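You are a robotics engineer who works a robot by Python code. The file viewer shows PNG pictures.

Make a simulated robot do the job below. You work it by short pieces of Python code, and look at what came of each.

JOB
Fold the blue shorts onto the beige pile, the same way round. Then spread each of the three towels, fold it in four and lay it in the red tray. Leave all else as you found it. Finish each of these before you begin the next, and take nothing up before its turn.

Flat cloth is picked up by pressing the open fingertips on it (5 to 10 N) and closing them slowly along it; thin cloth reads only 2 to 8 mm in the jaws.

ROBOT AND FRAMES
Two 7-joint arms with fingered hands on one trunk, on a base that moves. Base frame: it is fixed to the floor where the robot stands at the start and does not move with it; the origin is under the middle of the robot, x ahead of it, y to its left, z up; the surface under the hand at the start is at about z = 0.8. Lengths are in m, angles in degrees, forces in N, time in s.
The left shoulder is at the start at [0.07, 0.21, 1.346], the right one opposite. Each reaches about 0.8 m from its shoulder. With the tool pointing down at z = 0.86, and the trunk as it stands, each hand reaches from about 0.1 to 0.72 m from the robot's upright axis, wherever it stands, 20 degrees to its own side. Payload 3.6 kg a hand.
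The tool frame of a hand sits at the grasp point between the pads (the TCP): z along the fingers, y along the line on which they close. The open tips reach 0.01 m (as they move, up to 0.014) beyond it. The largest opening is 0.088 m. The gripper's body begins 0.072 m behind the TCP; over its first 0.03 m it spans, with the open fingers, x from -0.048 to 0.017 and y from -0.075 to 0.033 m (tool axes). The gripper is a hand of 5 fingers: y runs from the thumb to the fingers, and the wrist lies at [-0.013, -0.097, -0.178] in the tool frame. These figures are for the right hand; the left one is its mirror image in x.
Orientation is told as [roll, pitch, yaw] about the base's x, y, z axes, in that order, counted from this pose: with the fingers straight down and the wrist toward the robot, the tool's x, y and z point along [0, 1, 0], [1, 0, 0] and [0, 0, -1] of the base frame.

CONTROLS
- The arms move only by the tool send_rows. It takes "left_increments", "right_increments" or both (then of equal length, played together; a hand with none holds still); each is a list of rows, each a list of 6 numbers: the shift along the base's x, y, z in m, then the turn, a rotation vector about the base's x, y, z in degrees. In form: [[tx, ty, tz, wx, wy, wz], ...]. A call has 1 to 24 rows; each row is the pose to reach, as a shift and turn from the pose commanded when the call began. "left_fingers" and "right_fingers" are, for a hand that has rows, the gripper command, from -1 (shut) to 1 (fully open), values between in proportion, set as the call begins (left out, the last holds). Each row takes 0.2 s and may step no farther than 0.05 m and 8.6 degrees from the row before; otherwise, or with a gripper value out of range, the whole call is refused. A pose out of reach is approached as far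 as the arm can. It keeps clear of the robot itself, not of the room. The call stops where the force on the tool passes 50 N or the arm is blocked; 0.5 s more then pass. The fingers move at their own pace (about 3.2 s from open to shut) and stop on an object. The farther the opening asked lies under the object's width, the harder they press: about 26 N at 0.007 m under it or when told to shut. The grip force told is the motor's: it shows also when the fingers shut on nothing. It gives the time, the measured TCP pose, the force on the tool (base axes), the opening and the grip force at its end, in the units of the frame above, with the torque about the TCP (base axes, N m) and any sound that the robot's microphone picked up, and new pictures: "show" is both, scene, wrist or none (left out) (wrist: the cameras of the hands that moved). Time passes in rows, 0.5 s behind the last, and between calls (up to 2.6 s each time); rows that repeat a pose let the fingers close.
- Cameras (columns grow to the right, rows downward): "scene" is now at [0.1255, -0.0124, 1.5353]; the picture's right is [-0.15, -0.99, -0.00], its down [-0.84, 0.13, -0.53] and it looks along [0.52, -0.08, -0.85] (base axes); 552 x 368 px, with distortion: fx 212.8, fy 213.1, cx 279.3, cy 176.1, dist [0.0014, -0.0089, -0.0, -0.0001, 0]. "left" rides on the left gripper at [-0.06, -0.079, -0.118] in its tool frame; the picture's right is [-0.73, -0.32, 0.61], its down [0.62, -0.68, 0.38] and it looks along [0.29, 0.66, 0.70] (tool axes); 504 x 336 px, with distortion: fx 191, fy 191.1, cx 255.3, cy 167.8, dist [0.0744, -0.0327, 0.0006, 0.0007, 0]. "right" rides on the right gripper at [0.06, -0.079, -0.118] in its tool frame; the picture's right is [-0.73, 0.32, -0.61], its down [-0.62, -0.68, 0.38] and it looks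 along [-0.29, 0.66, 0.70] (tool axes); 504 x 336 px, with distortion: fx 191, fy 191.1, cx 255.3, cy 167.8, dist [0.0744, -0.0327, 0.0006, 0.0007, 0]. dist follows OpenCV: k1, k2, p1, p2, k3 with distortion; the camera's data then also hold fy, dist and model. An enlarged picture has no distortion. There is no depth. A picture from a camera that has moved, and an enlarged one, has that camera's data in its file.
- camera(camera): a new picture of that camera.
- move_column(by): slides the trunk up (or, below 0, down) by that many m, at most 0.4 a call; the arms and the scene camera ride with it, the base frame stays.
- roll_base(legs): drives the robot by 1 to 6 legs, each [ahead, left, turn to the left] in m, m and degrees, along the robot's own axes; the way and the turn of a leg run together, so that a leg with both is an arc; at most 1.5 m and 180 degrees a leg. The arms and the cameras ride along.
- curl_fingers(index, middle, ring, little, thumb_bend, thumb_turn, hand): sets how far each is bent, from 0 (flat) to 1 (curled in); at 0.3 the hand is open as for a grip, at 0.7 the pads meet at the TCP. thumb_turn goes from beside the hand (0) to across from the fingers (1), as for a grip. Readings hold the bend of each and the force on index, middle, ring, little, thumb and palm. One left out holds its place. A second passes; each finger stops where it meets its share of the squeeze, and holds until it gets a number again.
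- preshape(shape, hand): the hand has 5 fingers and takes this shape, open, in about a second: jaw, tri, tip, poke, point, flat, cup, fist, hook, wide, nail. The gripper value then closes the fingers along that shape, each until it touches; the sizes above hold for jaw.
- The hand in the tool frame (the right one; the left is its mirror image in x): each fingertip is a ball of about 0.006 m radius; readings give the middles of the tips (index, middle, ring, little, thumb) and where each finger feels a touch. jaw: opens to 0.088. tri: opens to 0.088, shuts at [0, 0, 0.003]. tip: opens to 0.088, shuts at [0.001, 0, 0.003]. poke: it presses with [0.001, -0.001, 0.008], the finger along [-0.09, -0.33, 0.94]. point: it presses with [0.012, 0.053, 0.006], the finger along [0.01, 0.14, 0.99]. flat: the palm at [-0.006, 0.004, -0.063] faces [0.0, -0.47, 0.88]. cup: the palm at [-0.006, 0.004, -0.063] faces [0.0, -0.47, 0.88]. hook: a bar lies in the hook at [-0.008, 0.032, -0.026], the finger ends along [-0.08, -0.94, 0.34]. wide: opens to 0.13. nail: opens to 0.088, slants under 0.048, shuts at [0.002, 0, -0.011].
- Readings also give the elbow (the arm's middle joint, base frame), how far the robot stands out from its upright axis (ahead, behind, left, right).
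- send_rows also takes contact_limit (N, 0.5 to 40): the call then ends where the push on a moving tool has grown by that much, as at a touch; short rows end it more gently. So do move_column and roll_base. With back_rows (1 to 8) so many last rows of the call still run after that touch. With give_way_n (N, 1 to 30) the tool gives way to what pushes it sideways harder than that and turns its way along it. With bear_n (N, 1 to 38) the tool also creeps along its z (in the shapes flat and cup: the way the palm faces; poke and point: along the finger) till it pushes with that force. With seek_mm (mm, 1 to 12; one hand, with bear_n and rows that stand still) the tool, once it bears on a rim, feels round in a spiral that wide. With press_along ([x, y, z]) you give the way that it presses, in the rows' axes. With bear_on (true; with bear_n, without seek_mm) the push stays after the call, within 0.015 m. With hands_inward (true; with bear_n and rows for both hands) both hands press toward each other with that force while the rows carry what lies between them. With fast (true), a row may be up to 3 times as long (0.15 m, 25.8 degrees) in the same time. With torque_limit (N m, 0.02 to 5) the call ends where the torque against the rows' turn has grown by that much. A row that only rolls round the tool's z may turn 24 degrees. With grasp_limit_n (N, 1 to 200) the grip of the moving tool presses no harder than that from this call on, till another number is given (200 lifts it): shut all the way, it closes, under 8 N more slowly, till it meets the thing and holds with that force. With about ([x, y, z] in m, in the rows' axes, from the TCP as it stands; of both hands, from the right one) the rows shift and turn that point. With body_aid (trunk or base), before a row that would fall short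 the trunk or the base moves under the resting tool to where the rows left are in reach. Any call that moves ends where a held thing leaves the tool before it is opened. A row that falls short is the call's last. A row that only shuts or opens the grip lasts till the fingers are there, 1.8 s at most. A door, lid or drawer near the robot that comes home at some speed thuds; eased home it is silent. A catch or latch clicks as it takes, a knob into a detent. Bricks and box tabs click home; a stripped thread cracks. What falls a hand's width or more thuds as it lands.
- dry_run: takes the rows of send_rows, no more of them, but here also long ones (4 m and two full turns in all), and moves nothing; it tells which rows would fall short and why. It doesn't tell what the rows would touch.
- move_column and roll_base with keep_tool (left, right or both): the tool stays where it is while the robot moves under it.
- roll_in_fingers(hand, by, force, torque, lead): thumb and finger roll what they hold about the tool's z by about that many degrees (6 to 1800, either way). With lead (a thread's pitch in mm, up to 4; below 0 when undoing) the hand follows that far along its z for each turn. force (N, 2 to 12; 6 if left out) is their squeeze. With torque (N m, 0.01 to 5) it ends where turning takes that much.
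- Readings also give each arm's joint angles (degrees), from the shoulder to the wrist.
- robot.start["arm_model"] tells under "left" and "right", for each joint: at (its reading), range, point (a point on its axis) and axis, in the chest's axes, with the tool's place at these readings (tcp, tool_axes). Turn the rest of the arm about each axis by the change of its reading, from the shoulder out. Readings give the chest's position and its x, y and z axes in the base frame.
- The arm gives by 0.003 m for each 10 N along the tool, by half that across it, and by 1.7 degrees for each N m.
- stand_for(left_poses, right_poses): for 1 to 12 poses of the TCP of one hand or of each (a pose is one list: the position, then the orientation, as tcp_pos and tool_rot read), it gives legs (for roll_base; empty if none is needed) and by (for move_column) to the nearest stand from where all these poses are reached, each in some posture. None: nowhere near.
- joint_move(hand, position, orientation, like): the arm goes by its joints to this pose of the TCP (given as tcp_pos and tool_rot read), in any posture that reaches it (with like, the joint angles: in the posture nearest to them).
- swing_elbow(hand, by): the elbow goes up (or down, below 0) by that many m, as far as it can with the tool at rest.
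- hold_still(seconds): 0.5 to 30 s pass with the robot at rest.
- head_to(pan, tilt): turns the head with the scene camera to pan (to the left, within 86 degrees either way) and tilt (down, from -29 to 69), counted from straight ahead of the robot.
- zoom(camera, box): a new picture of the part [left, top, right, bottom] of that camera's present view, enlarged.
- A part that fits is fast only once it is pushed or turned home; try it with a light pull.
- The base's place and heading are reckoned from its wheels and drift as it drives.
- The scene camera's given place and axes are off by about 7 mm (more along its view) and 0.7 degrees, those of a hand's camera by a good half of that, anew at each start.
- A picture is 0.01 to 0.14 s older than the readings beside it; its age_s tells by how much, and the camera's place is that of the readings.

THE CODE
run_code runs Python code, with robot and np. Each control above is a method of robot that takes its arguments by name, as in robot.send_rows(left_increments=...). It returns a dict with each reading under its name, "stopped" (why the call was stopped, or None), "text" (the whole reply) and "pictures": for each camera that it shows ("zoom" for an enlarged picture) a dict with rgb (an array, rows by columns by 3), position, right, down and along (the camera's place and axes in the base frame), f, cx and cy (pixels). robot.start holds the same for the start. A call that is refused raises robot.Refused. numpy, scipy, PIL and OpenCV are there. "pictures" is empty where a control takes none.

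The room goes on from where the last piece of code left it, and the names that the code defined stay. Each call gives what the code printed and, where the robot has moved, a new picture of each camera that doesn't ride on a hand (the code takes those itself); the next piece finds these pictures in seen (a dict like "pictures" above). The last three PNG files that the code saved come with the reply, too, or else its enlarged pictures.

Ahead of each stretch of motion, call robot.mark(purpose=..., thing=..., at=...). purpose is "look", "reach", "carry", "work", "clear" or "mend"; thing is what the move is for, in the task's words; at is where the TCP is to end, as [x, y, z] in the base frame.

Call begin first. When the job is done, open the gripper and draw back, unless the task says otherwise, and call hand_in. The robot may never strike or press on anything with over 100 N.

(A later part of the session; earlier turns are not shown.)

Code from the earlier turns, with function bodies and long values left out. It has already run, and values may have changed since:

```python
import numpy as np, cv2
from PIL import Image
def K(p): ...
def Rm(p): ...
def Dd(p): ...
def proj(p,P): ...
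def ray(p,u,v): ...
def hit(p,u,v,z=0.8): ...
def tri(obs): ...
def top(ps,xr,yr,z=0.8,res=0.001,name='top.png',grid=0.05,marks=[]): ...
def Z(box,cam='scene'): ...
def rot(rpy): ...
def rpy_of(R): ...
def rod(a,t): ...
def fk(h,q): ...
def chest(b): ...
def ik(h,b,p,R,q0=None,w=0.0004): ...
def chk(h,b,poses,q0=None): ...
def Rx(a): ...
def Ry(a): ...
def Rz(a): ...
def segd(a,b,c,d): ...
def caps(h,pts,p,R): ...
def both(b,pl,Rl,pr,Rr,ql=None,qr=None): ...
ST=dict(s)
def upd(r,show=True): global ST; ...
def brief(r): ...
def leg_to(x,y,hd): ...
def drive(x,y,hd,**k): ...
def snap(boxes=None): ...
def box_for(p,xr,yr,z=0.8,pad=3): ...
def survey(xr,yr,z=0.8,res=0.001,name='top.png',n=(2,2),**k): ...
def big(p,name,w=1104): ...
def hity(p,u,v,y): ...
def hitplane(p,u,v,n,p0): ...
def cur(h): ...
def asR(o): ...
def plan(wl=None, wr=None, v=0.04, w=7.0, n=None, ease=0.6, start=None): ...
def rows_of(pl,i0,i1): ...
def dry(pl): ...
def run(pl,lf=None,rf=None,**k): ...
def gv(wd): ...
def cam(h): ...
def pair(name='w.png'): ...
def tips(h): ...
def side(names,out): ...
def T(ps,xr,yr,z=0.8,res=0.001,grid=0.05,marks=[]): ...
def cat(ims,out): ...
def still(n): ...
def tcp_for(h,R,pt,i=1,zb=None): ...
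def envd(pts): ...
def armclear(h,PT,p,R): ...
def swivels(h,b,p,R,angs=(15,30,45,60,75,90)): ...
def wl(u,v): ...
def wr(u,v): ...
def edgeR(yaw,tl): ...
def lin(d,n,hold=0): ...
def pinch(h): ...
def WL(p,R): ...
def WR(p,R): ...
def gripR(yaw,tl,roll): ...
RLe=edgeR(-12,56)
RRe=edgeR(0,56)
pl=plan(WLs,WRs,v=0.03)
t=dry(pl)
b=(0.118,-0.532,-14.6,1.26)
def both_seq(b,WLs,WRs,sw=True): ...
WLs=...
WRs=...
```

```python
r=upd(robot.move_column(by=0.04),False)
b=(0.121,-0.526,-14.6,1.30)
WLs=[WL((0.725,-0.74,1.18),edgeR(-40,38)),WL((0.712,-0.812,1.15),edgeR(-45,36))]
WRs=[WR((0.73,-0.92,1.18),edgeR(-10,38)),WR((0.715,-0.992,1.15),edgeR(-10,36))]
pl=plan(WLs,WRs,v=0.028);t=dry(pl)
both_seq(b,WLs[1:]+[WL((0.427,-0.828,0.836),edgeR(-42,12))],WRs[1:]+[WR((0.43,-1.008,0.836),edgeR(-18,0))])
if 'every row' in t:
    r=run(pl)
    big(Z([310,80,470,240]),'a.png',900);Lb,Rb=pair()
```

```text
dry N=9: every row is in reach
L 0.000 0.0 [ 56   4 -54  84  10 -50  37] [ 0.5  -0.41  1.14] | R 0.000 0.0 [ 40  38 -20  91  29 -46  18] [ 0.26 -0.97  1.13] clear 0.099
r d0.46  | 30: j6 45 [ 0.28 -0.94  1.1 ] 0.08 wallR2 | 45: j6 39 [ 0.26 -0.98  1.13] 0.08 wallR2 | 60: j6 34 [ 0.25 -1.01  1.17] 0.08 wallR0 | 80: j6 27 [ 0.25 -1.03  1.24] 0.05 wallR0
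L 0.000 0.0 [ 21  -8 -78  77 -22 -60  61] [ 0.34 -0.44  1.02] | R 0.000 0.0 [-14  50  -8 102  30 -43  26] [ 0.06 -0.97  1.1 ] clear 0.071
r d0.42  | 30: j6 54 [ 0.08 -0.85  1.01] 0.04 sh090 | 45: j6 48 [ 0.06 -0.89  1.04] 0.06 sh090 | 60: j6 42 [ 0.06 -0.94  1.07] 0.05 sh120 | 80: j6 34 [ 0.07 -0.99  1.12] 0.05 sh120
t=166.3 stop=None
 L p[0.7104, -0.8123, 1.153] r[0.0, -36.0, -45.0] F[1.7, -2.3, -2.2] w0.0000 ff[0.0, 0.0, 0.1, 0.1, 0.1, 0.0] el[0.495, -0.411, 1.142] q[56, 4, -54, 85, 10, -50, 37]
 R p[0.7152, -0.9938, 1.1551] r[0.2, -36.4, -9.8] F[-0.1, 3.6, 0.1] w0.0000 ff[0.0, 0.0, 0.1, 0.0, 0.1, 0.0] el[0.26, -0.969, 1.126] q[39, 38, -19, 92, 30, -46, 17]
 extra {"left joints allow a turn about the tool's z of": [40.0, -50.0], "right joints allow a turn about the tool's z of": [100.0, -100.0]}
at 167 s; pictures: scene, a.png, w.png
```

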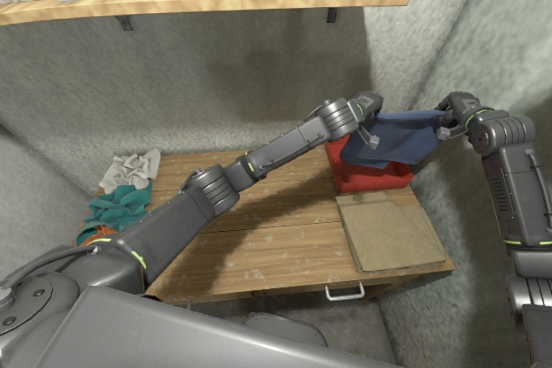

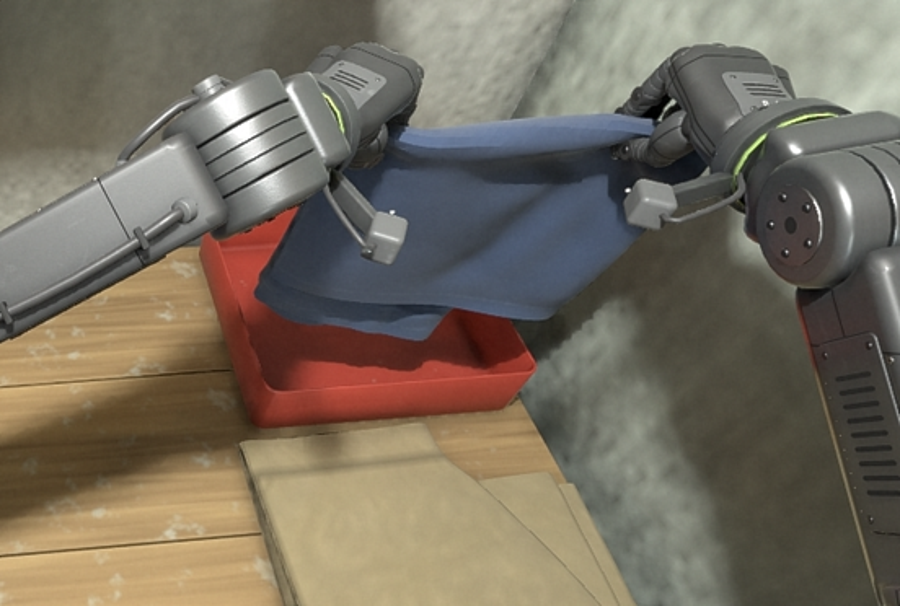

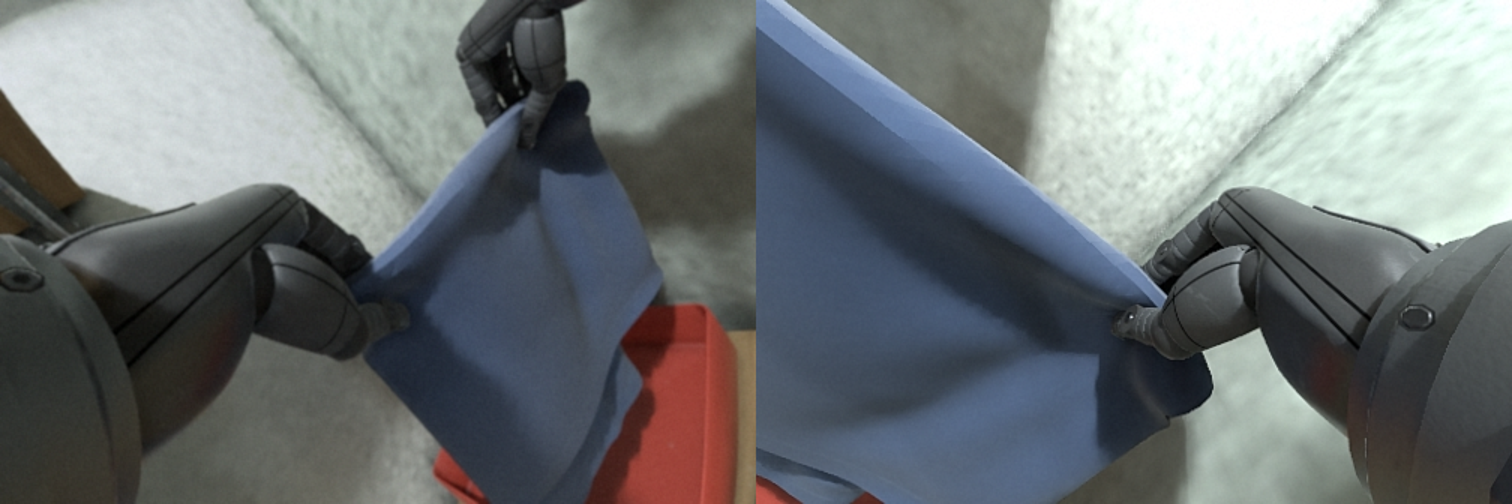

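```python
robot.mark(purpose='carry',thing='blue shorts',at=[0.53,-1.005,0.935])
WLs=[WL((0.662,-0.82,1.09),edgeR(-44,33)),WL((0.61,-0.826,1.012),edgeR(-43,28)),WL((0.525,-0.827,0.93),edgeR(-42,20))]
WRs=[WR((0.665,-0.999,1.09),edgeR(-10,33)),WR((0.613,-1.005,1.012),edgeR(-11,27)),WR((0.528,-1.006,0.93),edgeR(-14,15))]
pl=plan(WLs,WRs,v=0.028);t=dry(pl)
if 'every row' in t:
    r=run(pl)
    S8,raw=survey((0.36,0.80),(-1.14,-0.72),z=0.82,n=(1,1),name='b.png',res=0.0007)
    big(Z([320,140,480,290]),'a.png',900);Lb,Rb=pair()
```

```text
dry N=12: every row is in reach
t=170.4 stop=None
 L p[0.524, -0.8248, 0.9331] r[0.2, -19.9, -42.2] F[0.5, -1.3, -0.8] w0.0000 ff[0.0, 0.1, 0.1, 0.1, 0.0, 0.0] el[0.407, -0.419, 1.053] q[35, -1, -74, 88, -12, -62, 58]
 R p[0.5308, -1.0051, 0.9353] r[-0.2, -14.9, -14.1] F[0.3, 1.0, -0.8] w0.0000 ff[0.1, 0.0, 0.0, 0.0, 0.0, 0.0] el[0.099, -0.978, 1.097] q[-1, 50, -10, 106, 27, -42, 27]
 extra {"left joints allow a turn about the tool's z of": [60.0, -20.0], "right joints allow a turn about the tool's z of": [70.0, -30.0]}
at 170 s; pictures: scene, b.png, a.png, w.png
```

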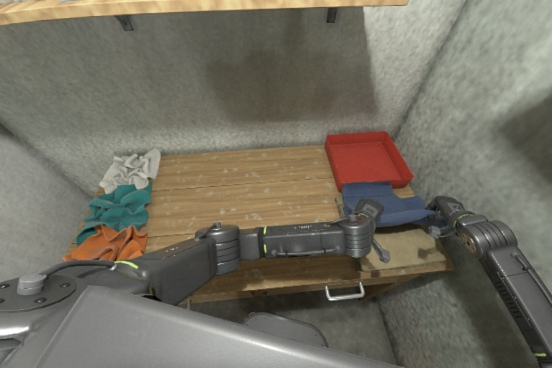

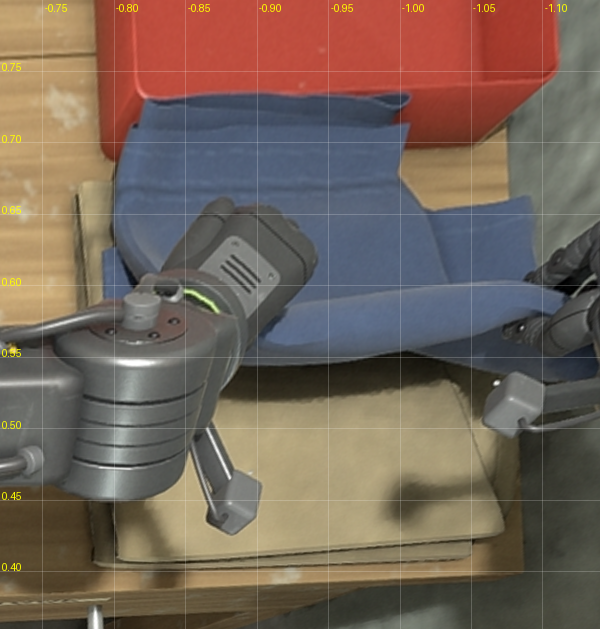

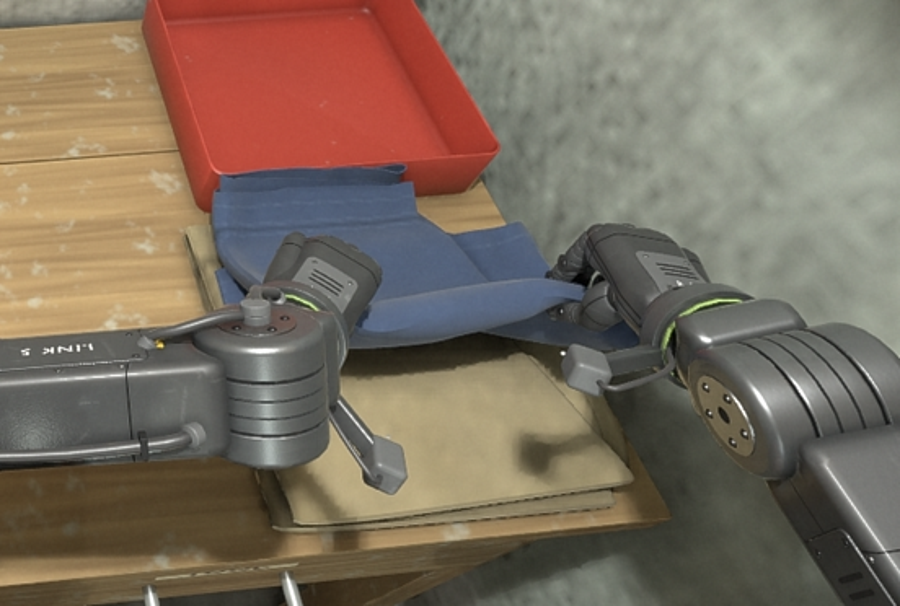

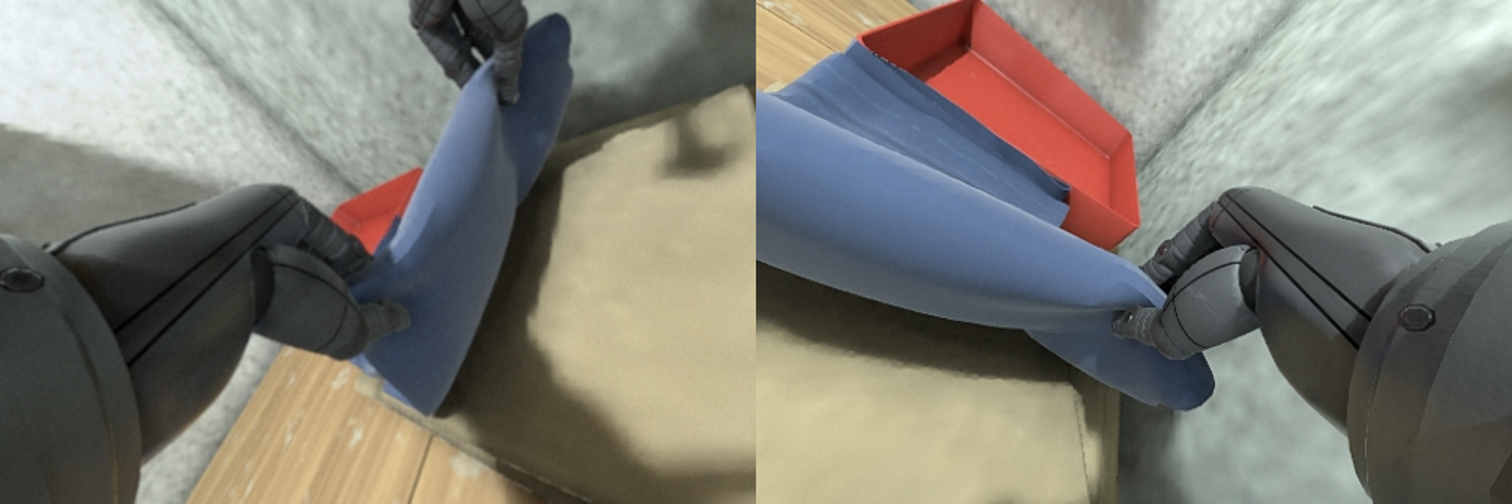

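```python
robot.mark(purpose='carry',thing='blue shorts',at=[0.422,-1.0,0.838])
WLs=[WL((0.465,-0.824,0.885),edgeR(-42,17)),WL((0.418,-0.823,0.838),edgeR(-40,14))]
WRs=[WR((0.469,-1.002,0.885),edgeR(-16,8)),WR((0.423,-1.001,0.838),edgeR(-18,2))]
pl=plan(WLs,WRs,v=0.022);t=dry(pl)
if 'every row' in t:
    r=run(pl)
    S8,raw=survey((0.36,0.80),(-1.14,-0.72),z=0.825,n=(1,1),name='b.png',res=0.0007)
    big(Z([320,140,480,290]),'a.png',900);Lb,Rb=pair()
```

```text
dry N=8: every row is in reach
t=172.6 stop=None
 L p[0.42, -0.8225, 0.8488] r[-0.1, -15.2, -39.9] F[9.0, -2.1, 16.6] w0.0000 ff[0.0, 0.0, 0.1, 0.0, 0.1, 0.0] el[0.362, -0.436, 1.034] q[28, -6, -88, 80, -22, -66, 74]
 R p[0.4292, -1.0013, 0.848] r[-0.1, -2.4, -18.0] F[4.5, 1.0, 16.6] w0.0000 ff[0.1, 0.1, 0.1, 0.0, 0.0, 0.0] el[0.045, -0.97, 1.105] q[-17, 51, -7, 105, 26, -41, 30]
 extra {"left joints allow a turn about the tool's z of": [80.0, 0.0], "right joints allow a turn about the tool's z of": [60.0, -30.0]}
at 173 s; pictures: scene, b.png, a.png, w.png
```

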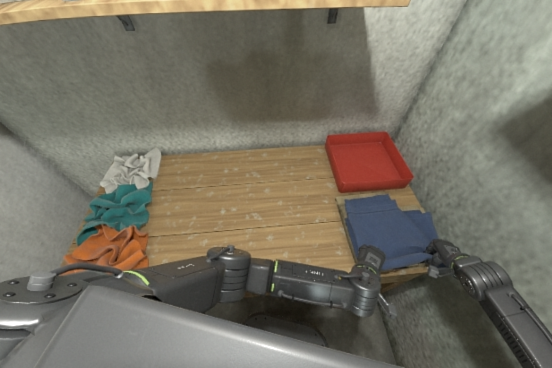

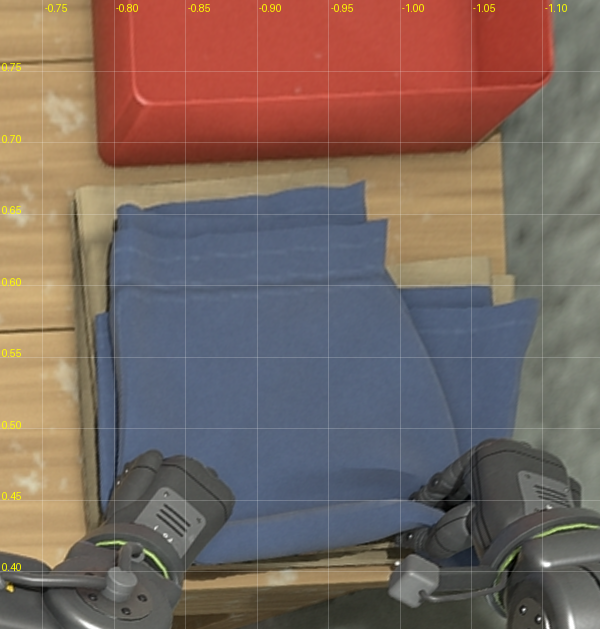

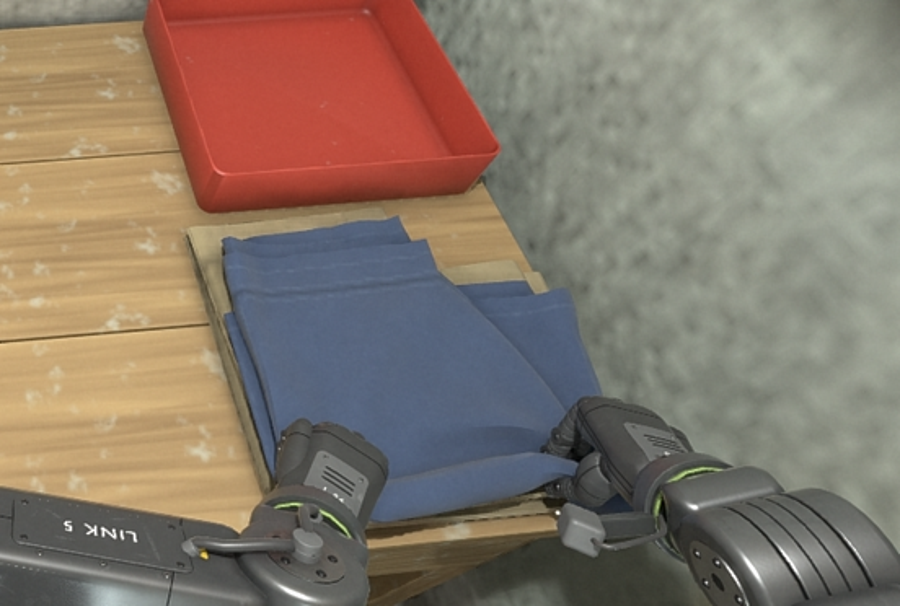

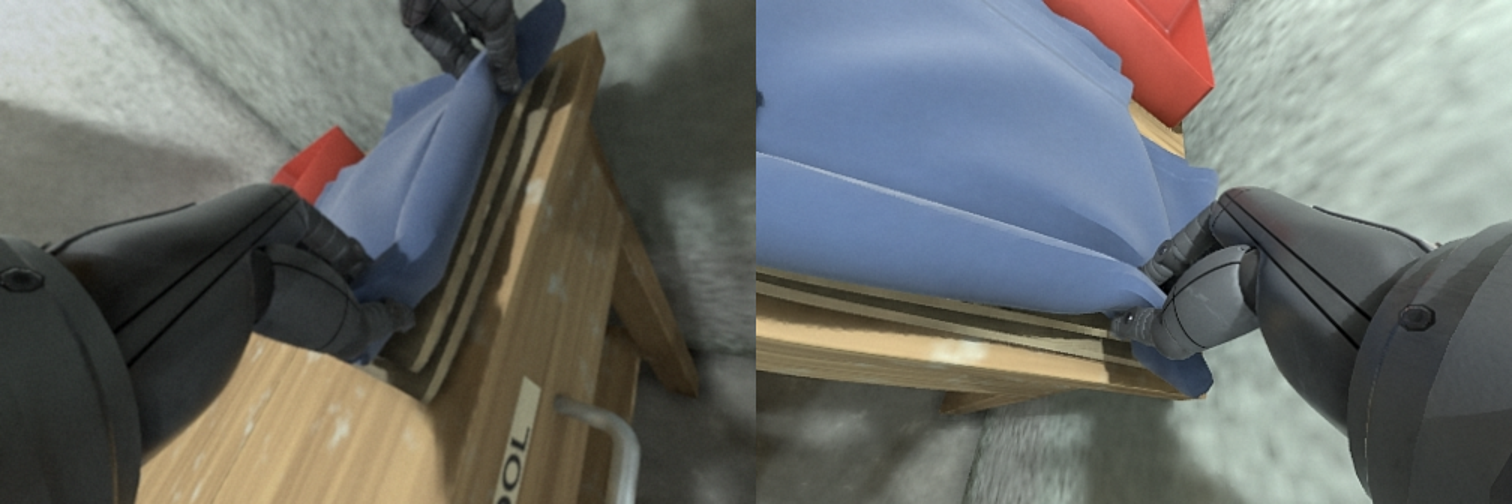

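```python
robot.mark(purpose='clear',thing='blue shorts',at=[0.46,-0.97,0.95])
r=upd(robot.send_rows(left_increments=lin((0.002,0,0.015),2),right_increments=lin((0.004,0,0.015),2)))
r=upd(robot.send_rows(left_increments=lin((-0.002,0,0.004),8),right_increments=lin((0,0,0.004),8),left_fingers=gv(0.06),right_fingers=gv(0.06)))
Lb,Rb=pair()
```

```text
t=174.4 stop=None
 L p[0.4191, -0.8224, 0.8564] r[-0.3, -14.4, -40.0] F[2.7, -2.8, 0.2] w0.0000 ff[0.0, 0.0, 0.0, 0.0, 0.0, 0.0] el[0.365, -0.433, 1.034] q[28, -5, -87, 83, -20, -67, 72]
 R p[0.4302, -1.0024, 0.8567] r[0.0, -1.8, -18.0] F[-0.2, 0.6, 0.2] w0.0000 ff[0.1, 0.0, 0.0, 0.1, 0.1, 0.0] el[0.045, -0.974, 1.109] q[-17, 52, -7, 107, 28, -43, 31]
 extra {"left joints allow a turn about the tool's z of": [80.0, 0.0], "right joints allow a turn about the tool's z of": [60.0, -30.0]}
t=176.8 stop=None
 L p[0.4186, -0.8224, 0.8599] r[-0.3, -14.2, -39.9] F[0.4, -0.3, -0.4] w0.0600 ff[0.0, 0.0, 0.0, 0.1, 0.1, 0.0] el[0.368, -0.434, 1.036] q[29, -5, -88, 83, -19, -68, 72]
 R p[0.4308, -1.0024, 0.8604] r[0.1, -1.8, -18.1] F[-0.3, -0.4, 0.0] w0.0596 ff[0.1, 0.0, 0.1, 0.0, 0.0, 0.0] el[0.045, -0.975, 1.111] q[-17, 52, -6, 107, 28, -44, 31]
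 extra {"left joints allow a turn about the tool's z of": [80.0, 0.0], "right joints allow a turn about the tool's z of": [50.0, -30.0]}
at 177 s; pictures: scene, w.png
```

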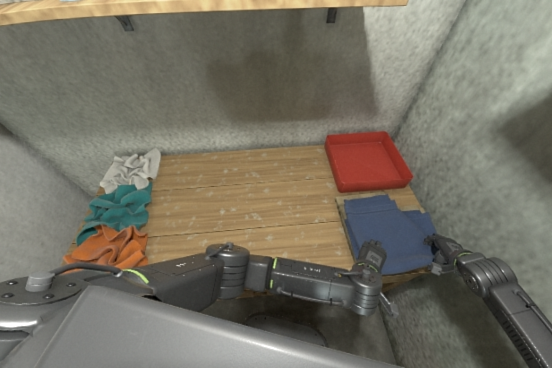

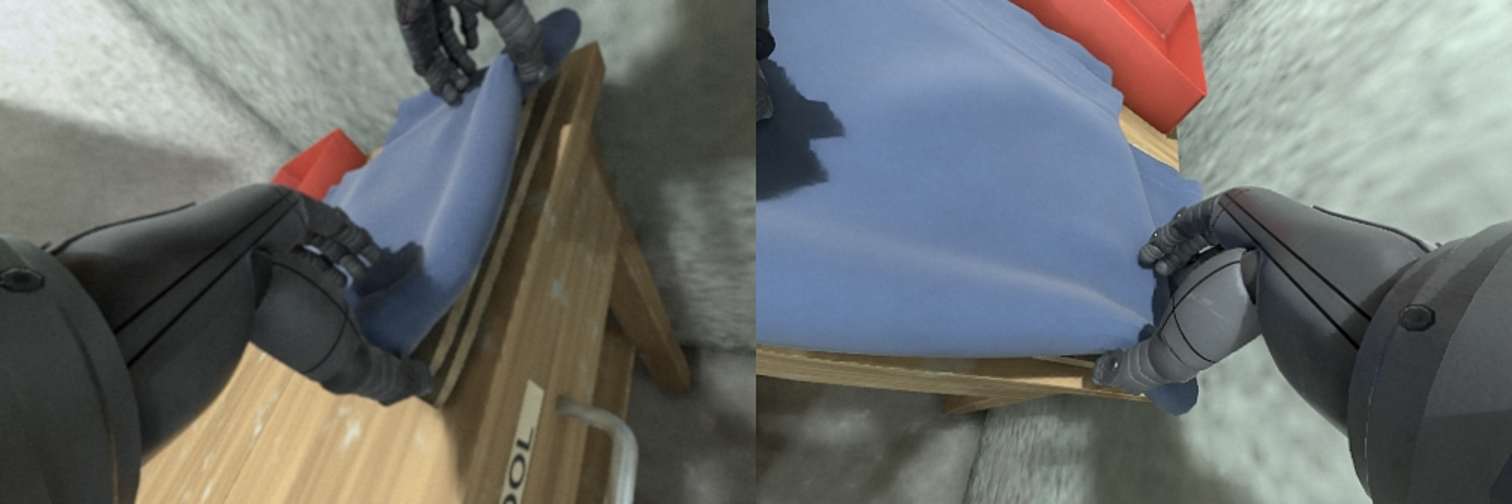

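```python
offL=np.array([0.0,0.0,0.003]);offR=np.array([0.0,0.0,0.003])
robot.mark(purpose='clear',thing='blue shorts',at=[0.55,-0.68,0.98])
pl=plan([((0.413,-0.818,0.90),edgeR(-40,14)),((0.47,-0.68,0.96),edgeR(-32,12)),((0.56,-0.40,0.97),edgeR(-20,10))],
        [((0.428,-1.0,0.90),edgeR(-18,2)),((0.49,-0.90,0.96),edgeR(-8,6)),((0.55,-0.66,0.97),edgeR(10,8))],v=0.04)
t=dry(pl)
if 'every row' in t:
    r=run(pl)
    S8,raw=survey((0.36,0.80),(-1.14,-0.72),z=0.83,n=(1,1),name='b.png',res=0.0006)
    big(Z([325,180,455,290]),'a.png',1000)
```

```text
dry N=15: every row is in reach
t=180.5 stop=None
 L p[0.5597, -0.3987, 0.9711] r[0.2, -9.9, -20.1] F[-0.1, -0.4, 0.4] w0.0600 ff[0.0, 0.0, 0.0, 0.0, 0.1, 0.0] el[0.235, -0.152, 1.057] q[-19, 37, -4, 139, 14, -67, 27]
 R p[0.5502, -0.6586, 0.9702] r[-0.1, -8.0, 10.0] F[-0.3, -0.1, 0.0] w0.0596 ff[0.1, 0.1, 0.0, 0.0, 0.1, 0.1] el[0.217, -0.858, 1.025] q[17, 20, -44, 121, 8, -77, 28]
 extra {"left joints allow a turn about the tool's z of": [270.0, -40.0], "right joints allow a turn about the tool's z of": [0.0, -230.0]}
at 181 s; pictures: scene, b.png, a.png
```

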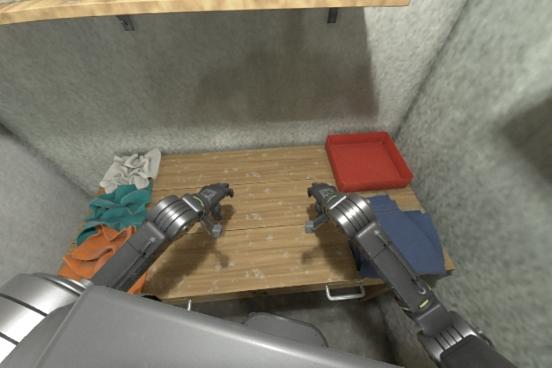

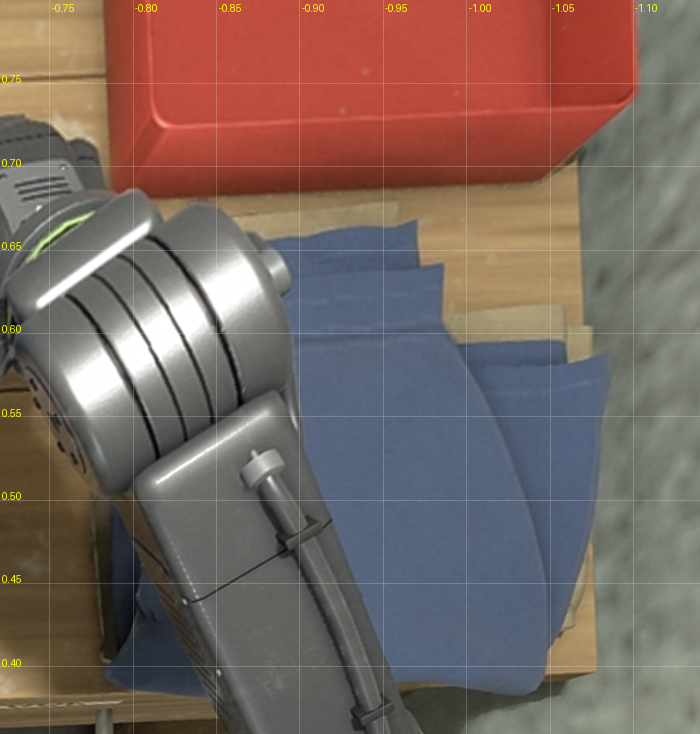

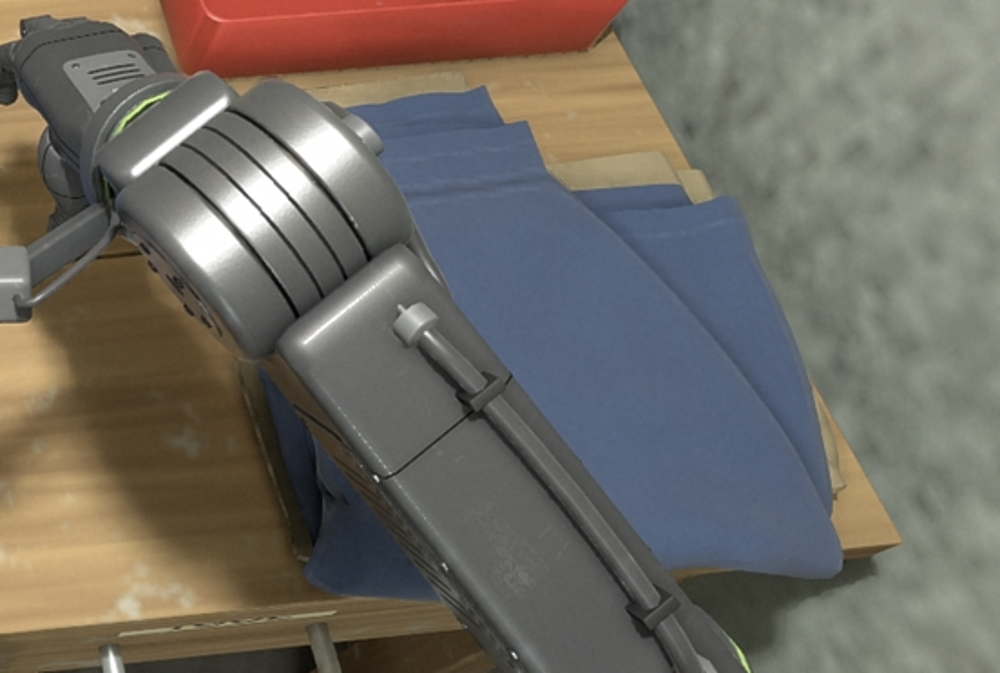

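```python
robot.mark(purpose='work',thing='blue shorts',at=[0.51,-0.922,0.848])
RR_=edgeR(-5,0)
pl=plan(None,[((0.50,-0.87,0.92),edgeR(-2,3)),((0.487,-0.928,0.853),RR_)],v=0.04)
t=dry(pl)
if 'every row' in t:
    r=run(pl,rf=gv(0.075))
    r=upd(robot.send_rows(right_increments=still(4),bear_n=3.5))
    r=upd(robot.send_rows(right_increments=lin((0.023,0.005,0),5),bear_n=3.5))
    S8,raw=survey((0.36,0.80),(-1.14,-0.72),z=0.83,n=(1,1),name='b.png',res=0.0006)
    Lb,Rb=pair()
```

```text
dry N=9: every row is in reach
t=183.4 stop=None
 L p[0.5596, -0.399, 0.9706] r[0.2, -9.9, -20.1] F[0.0, -0.2, 0.2] w0.0600 ff[0.1, 0.0, 0.0, 0.1, 0.1, 0.0] el[0.235, -0.152, 1.057] q[-19, 37, -4, 139, 14, -66, 27]
 R p[0.4868, -0.929, 0.8528] r[-0.2, -0.1, -4.7] F[-0.4, 0.9, 1.8] w0.0744 ff[0.0, 0.0, 0.0, 0.0, 0.0, 0.0] el[0.103, -0.97, 1.088] q[0, 48, -23, 104, 30, -48, 22]
 extra {"right joints allow a turn about the tool's z of": [50.0, -190.0]}
t=184.8 stop=None
 L p[0.5597, -0.3991, 0.9705] r[0.2, -9.9, -20.1] F[-0.1, -0.1, 0.3] w0.0600 ff[0.0, 0.1, 0.0, 0.1, 0.0, 0.0] el[0.235, -0.152, 1.057] q[-19, 37, -4, 139, 14, -66, 27]
 R p[0.4868, -0.9289, 0.8515] r[-0.2, -0.1, -4.7] F[-0.5, 0.0, 2.3] w0.0760 ff[0.1, 0.1, 0.1, 0.0, 0.0, 0.0] el[0.103, -0.969, 1.088] q[0, 48, -23, 104, 30, -47, 22]
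 extra {'left_mean force': [0.06, -0.15, 0.23], 'right_mean force': [-0.11, 0.74, 2.02], "right joints allow a turn about the tool's z of": [50.0, -190.0]}
t=186.4 stop=None
 L p[0.5594, -0.399, 0.9707] r[0.2, -9.9, -20.1] F[-0.1, -0.2, 0.1] w0.0600 ff[0.0, 0.0, 0.0, 0.0, 0.0, 0.0] el[0.235, -0.152, 1.057] q[-19, 37, -4, 139, 14, -66, 27]
 R p[0.5097, -0.9242, 0.8506] r[-0.2, -0.1, -4.7] F[-2.0, -1.2, 2.1] w0.0776 ff[0.0, 0.0, 0.0, 0.1, 0.0, 0.0] el[0.125, -0.962, 1.078] q[5, 45, -25, 100, 30, -49, 20]
 extra {"right joints allow a turn about the tool's z of": [70.0, -170.0]}
at 186 s; pictures: scene, b.png, w.png
```

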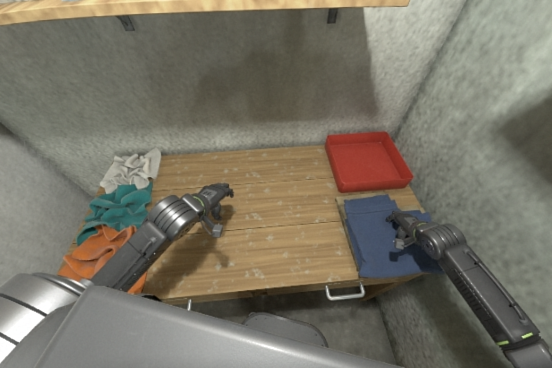

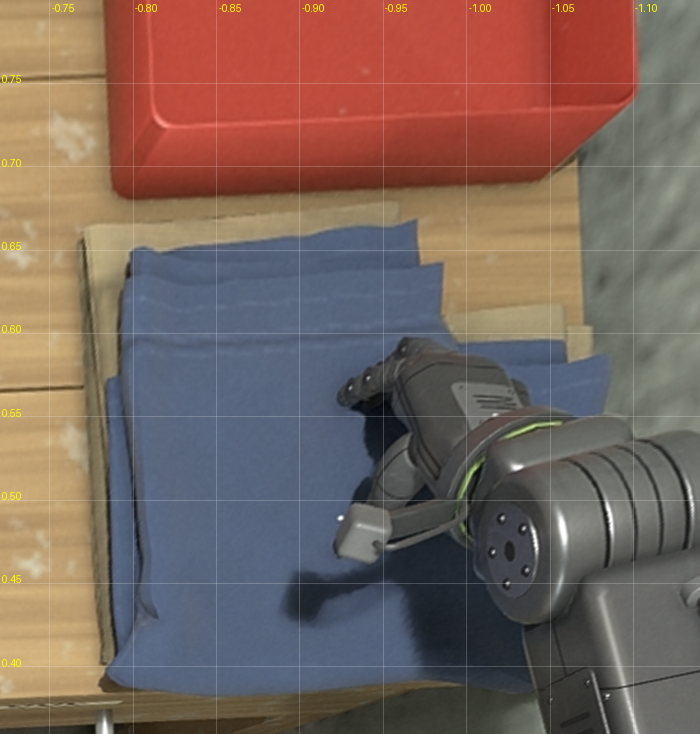

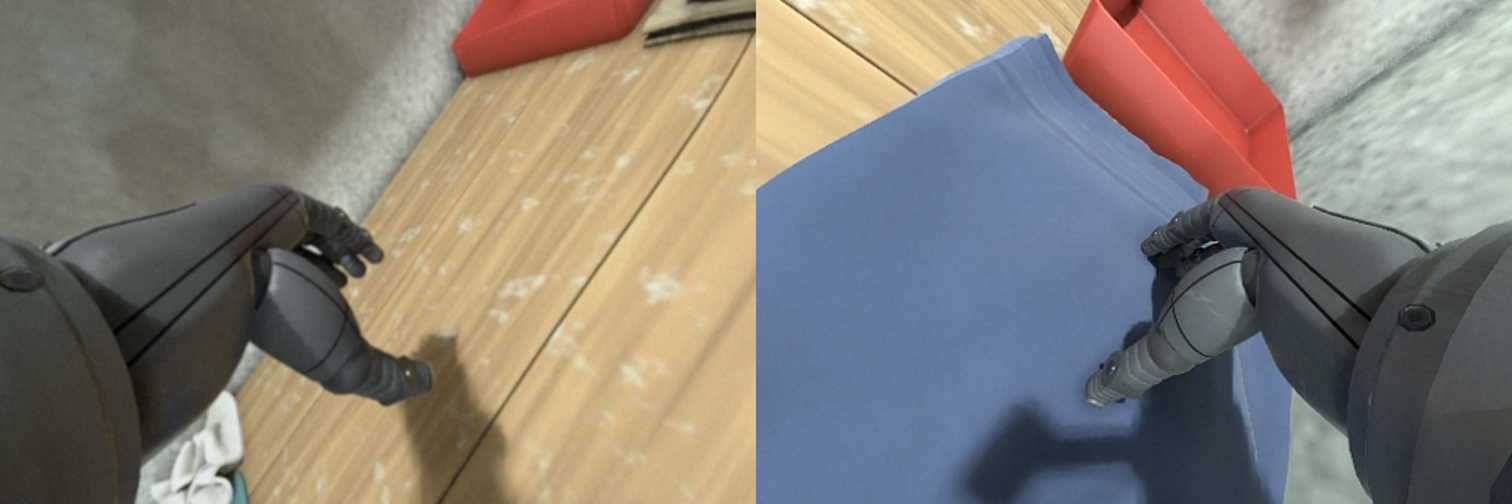

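```python
robot.mark(purpose='clear',thing='blue shorts',at=[0.55,-0.72,0.98])
pl=plan([((0.56,-0.36,0.98),edgeR(-20,10))],[((0.51,-0.92,0.89),edgeR(-5,0)),((0.53,-0.72,0.98),edgeR(0,8))],v=0.04)
t=dry(pl)
if 'every row' in t:
    r=run(pl)
    robot.mark(purpose='reach',thing='orange towel',at=[0.36,0.08,0.98])
    r=drive(-0.04,-0.19,0)
    S9,raw=survey((0.32,1.0),(-0.2,0.2),z=0.815,n=(3,1),name='a.png',res=0.0006)
    S9b,raw=survey((0.36,0.80),(-1.14,-0.72),z=0.83,n=(1,1),name='b.png',res=0.0007)
```

```text
dry N=8: every row is in reach
t=189.3 stop=None
 L p[0.5596, -0.3607, 0.9791] r[0.2, -9.9, -20.1] F[-0.1, 0.0, 0.6] w0.0600 ff[0.0, 0.0, 0.0, 0.0, 0.0, 0.0] el[0.222, -0.124, 1.083] q[-26, 42, 5, 139, 22, -62, 25]
 R p[0.5304, -0.7196, 0.9788] r[0.1, -7.8, -0.1] F[-0.6, -0.5, 0.5] w0.0744 ff[0.0, 0.1, 0.0, 0.0, 0.0, 0.0] el[0.189, -0.8921, 1.033] q[14, 27, -39, 127, 7, -80, 35]
 extra {"left joints allow a turn about the tool's z of": [250.0, -30.0], "right joints allow a turn about the tool's z of": [0.0, -240.0]}
t=192.2 stop=None
 L p[0.3333, 0.0922, 0.9794] r[0.1, -10.0, -5.0] F[0.2, -0.3, 0.1] w0.0600 ff[0.1, 0.0, 0.0, 0.0, 0.1, 0.0] el[-0.054, 0.232, 1.084] q[-26, 42, 5, 139, 22, -62, 25]
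 R p[0.398, -0.2628, 0.9793] r[0.1, -7.8, 15.0] F[-0.3, 0.2, 0.0] w0.0744 ff[0.0, 0.0, 0.1, 0.0, 0.1, 0.0] el[0.113, -0.519, 1.033] q[14, 28, -39, 128, 7, -80, 35]
 base [-0.0457, -0.1855, 0.4] [0.51, 0.27, 0.49, 0.41] [-0.0469, -0.1826, 1.3004]
at 192 s; pictures: scene, a.png, b.png
```

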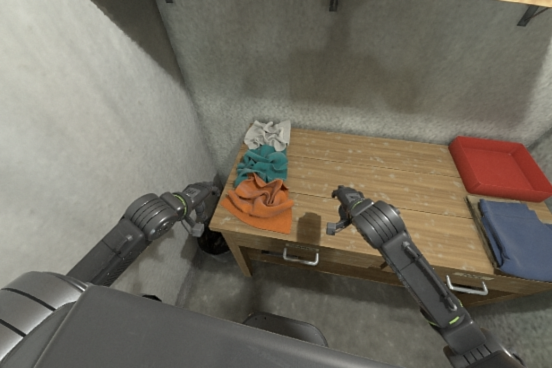

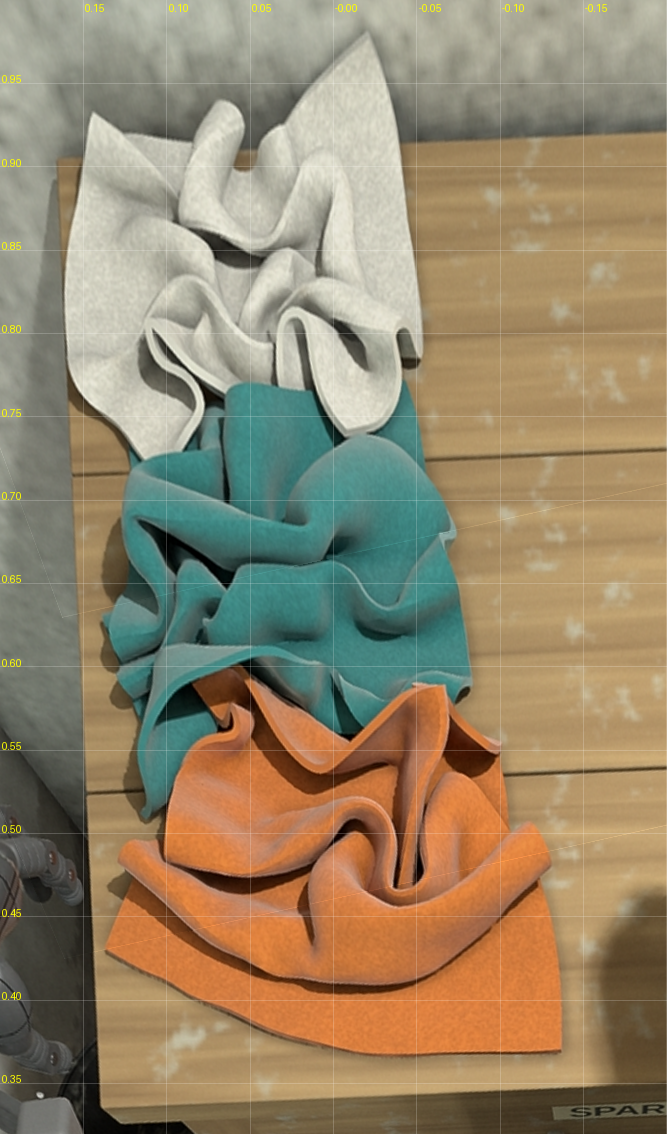

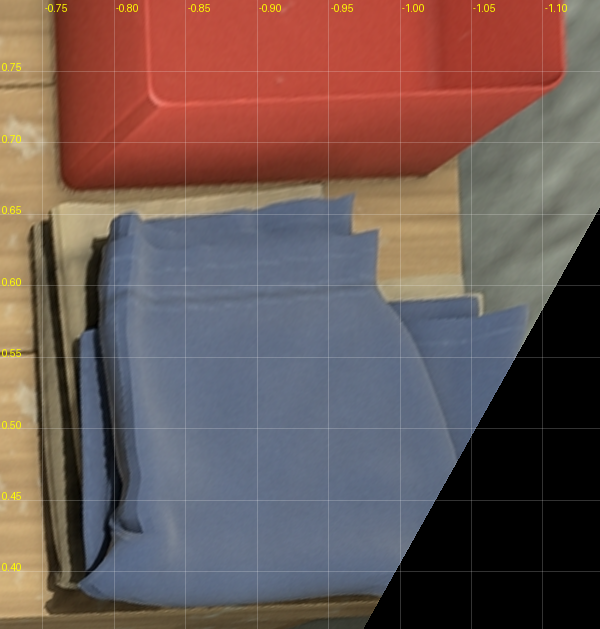

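```python
b=(-0.046,-0.186,0.4,1.30)
RL_=edgeR(-95,0);RR_=edgeR(30,0)
both(b,(0.434,0.111,0.812),RL_,(0.402,-0.116,0.812),RR_,ST['left_joint angles'],ST['right_joint angles'])
swivels('left',b,(0.434,0.111,0.812),RL_,(30,45,60,80))
pl=plan([((0.41,0.115,0.92),edgeR(-55,4)),((0.432,0.111,0.852),RL_)],[((0.40,-0.16,0.92),edgeR(24,4)),((0.402,-0.118,0.852),RR_)],v=0.035)
t=dry(pl)
robot.mark(purpose='reach',thing='orange towel',at=[0.402,-0.118,0.852])
if 'every row' in t:
    r=run(pl,lf=gv(0.036),rf=gv(0.036))
    Lb,Rb=pair()
    cat([T(Lb,(0.36,0.52),(0.0,0.18),0.803,0.0003,0.02,tips('left')),T(Rb,(0.33,0.49),(-0.18,0.0),0.803,0.0003,0.02,tips('right'))],'a.png')
```

```text
L 0.000 0.1 [  32   36  -35   52   85  -79 -104] [0.18 0.19 1.09] | R 0.000 0.0 [ 19   5 -55  84   2 -57  28] [ 0.14 -0.4   1.01] clear 0.159
l d0.56  | 30: j6 88 [0.18 0.15 1.06] 0.11 table4 | 45: j6 83 [0.18 0.17 1.08] 0.11 table4 | 60: j6 78 [0.18 0.19 1.1 ] 0.11 table4 | 80: j6 71 [0.2  0.21 1.13] 0.11 table4
dry N=15: every row is in reach
t=195.8 stop=None
 L p[0.4324, 0.1104, 0.8523] r[0.0, -0.3, -94.8] F[-0.6, 0.1, 0.2] w0.0368 ff[0.0, 0.0, 0.0, 0.0, 0.0, 0.0] el[0.174, 0.227, 1.125] q[37, 45, -48, 64, 97, -74, -96]
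 R p[0.4019, -0.1183, 0.8516] r[-0.1, -0.1, 29.9] F[-0.2, -0.4, 0.4] w0.0368 ff[0.0, 0.0, 0.0, 0.1, 0.0, 0.0] el[0.145, -0.412, 1.018] q[20, 8, -54, 92, 4, -64, 28]
 extra {"left joints allow a turn about the tool's z of": [70.0, -130.0], "right joints allow a turn about the tool's z of": [40.0, -120.0]}
at 196 s; pictures: scene, w.png, a.png
```

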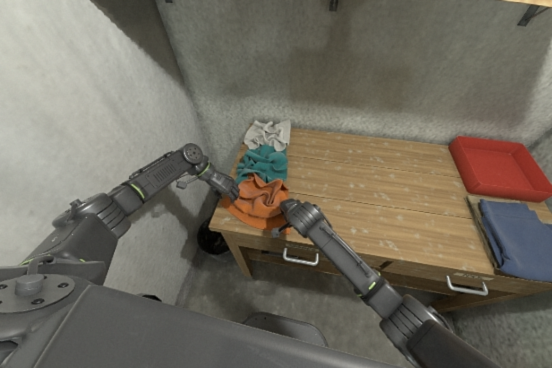

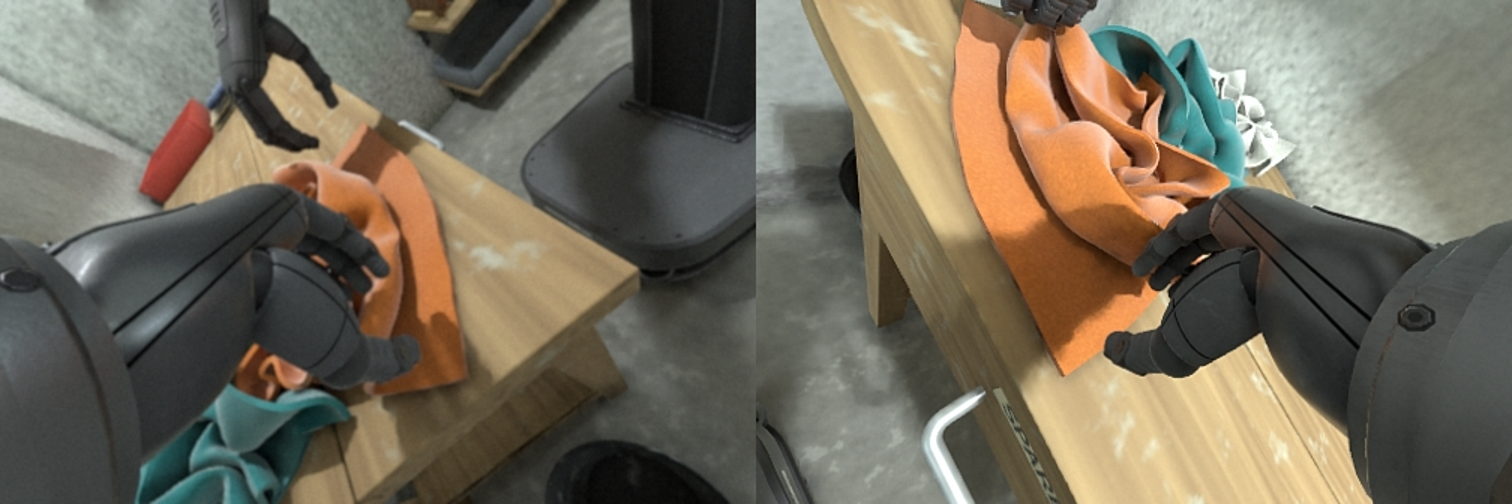

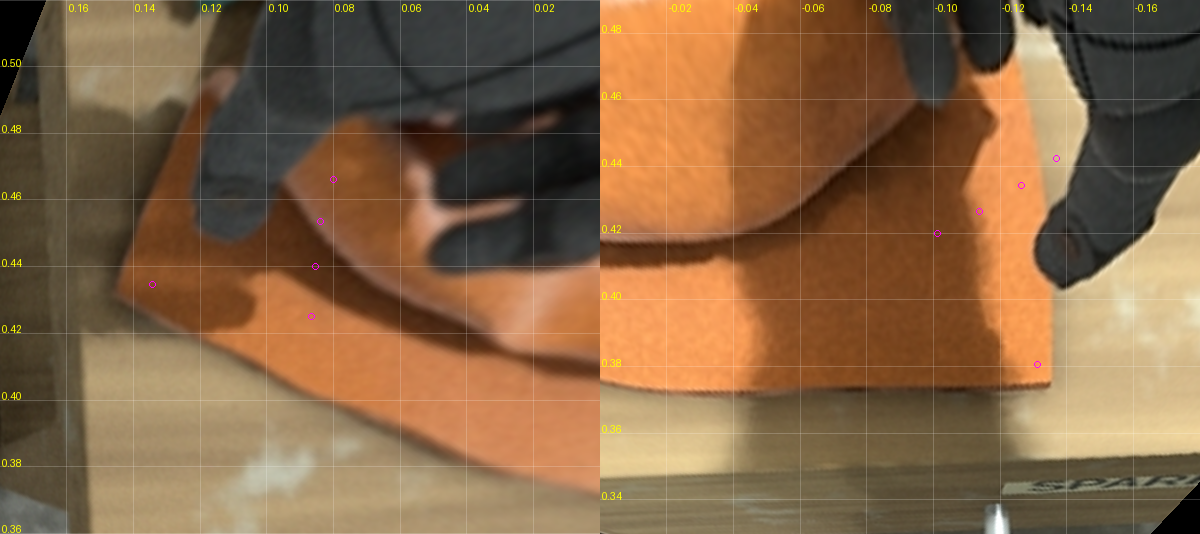

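```python
RL_=edgeR(-113,0)
pl=plan([((0.426,0.112,0.83),RL_),((0.426,0.112,0.816),RL_)],[((0.405,-0.113,0.83),RR_),((0.405,-0.113,0.816),RR_)],v=0.015)
t=dry(pl)
robot.mark(purpose='reach',thing='orange towel',at=[0.405,-0.113,0.813])
if 'every row' in t:
    r=run(pl)
    r=upd(robot.send_rows(left_increments=still(3),right_increments=still(3),bear_n=7))
    r=upd(robot.send_rows(left_increments=still(6),right_increments=still(6),left_fingers=-1,right_fingers=-1,bear_n=7))
    print(ST['left_fingertips'],ST['right_fingertips'],r['left_finger_force'],r['right_finger_force'])
    Lb,Rb=pair()
    cat([Image.fromarray(Z([200,150,340,300],'left')['rgb']),Image.fromarray(Z([170,150,310,300],'right')['rgb'])],'a.png')
```

```text
dry N=5: every row is in reach
t=197.2 stop=None
 L p[0.4258, 0.1114, 0.8169] r[-0.1, 0.2, -113.2] F[-0.5, -1.0, 3.3] w0.0368 ff[0.1, 0.0, 0.0, 0.1, 0.1, 0.0] el[0.216, 0.199, 1.136] q[48, 39, -69, 48, 106, -78, -118]
 R p[0.4053, -0.1134, 0.8166] r[-0.1, -0.1, 29.9] F[-0.1, -0.5, 0.6] w0.0368 ff[0.0, 0.0, 0.0, 0.0, 0.1, 0.0] el[0.144, -0.402, 1.017] q[20, 6, -55, 84, 3, -58, 28]
 extra {"left joints allow a turn about the tool's z of": [20.0, -70.0], "right joints allow a turn about the tool's z of": [30.0, -110.0]}
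t=198.4 stop=None
 L p[0.4256, 0.1112, 0.8156] r[0.2, -0.1, -113.3] F[-0.4, -1.3, 4.3] w0.0372 ff[0.1, 0.0, 0.1, 0.1, 0.0, 0.0] el[0.217, 0.197, 1.135] q[48, 38, -69, 47, 107, -78, -120]
 R p[0.4053, -0.1134, 0.8118] r[-0.2, -0.3, 29.9] F[0.4, -0.9, 7.7] w0.0360 ff[0.0, 0.1, 0.0, 0.0, 0.1, 0.1] el[0.143, -0.4, 1.016] q[20, 6, -55, 83, 2, -56, 28]
 extra {'left_mean force': [-0.3, -1.46, 4.21], 'right_mean force': [0.21, -0.54, 3.79], "left joints allow a turn about the tool's z of": [20.0, -70.0], "right joints allow a turn about the tool's z of": [30.0, -100.0]}
t=202.2 stop=None
 L p[0.4257, 0.1108, 0.8139] r[0.2, -0.1, -113.3] F[-0.8, -2.3, 5.2] w0.0000 ff[0.0, 0.0, 0.1, 0.0, 0.0, 0.0] el[0.218, 0.195, 1.134] q[48, 38, -69, 46, 107, -78, -120]
 R p[0.4055, -0.1133, 0.8126] r[0.0, 0.1, 29.9] F[-0.2, -1.2, 6.7] w0.0000 ff[0.0, 0.0, 0.1, 0.0, 0.0, 0.0] el[0.144, -0.4, 1.017] q[20, 6, -55, 83, 3, -57, 28]
 extra {'left_mean force': [-0.81, -2.35, 5.34], 'right_mean force': [-0.45, -0.72, 6.92], "left joints allow a turn about the tool's z of": [20.0, -70.0], "right joints allow a turn about the tool's z of": [30.0, -100.0]}
[[-0.0048, -0.0013, 0.0023], [0.009, -0.0057, 0.0007], [0.0232, 0.0163, -0.0011], [0.0363, 0.0015, -0.0108], [0.0019, 0.0126, -0.0028]] [[0.0057, 0.0051, 0.0043], [-0.0112, 0.0048, 0.0033], [-0.0234, -0.0012, -0.0001], [-0.0354, 0.0004, -0.0104], [0.001, -0.0079, 0.0036]] 25.8 25.9
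at 203 s; pictures: scene, w.png, a.png
```

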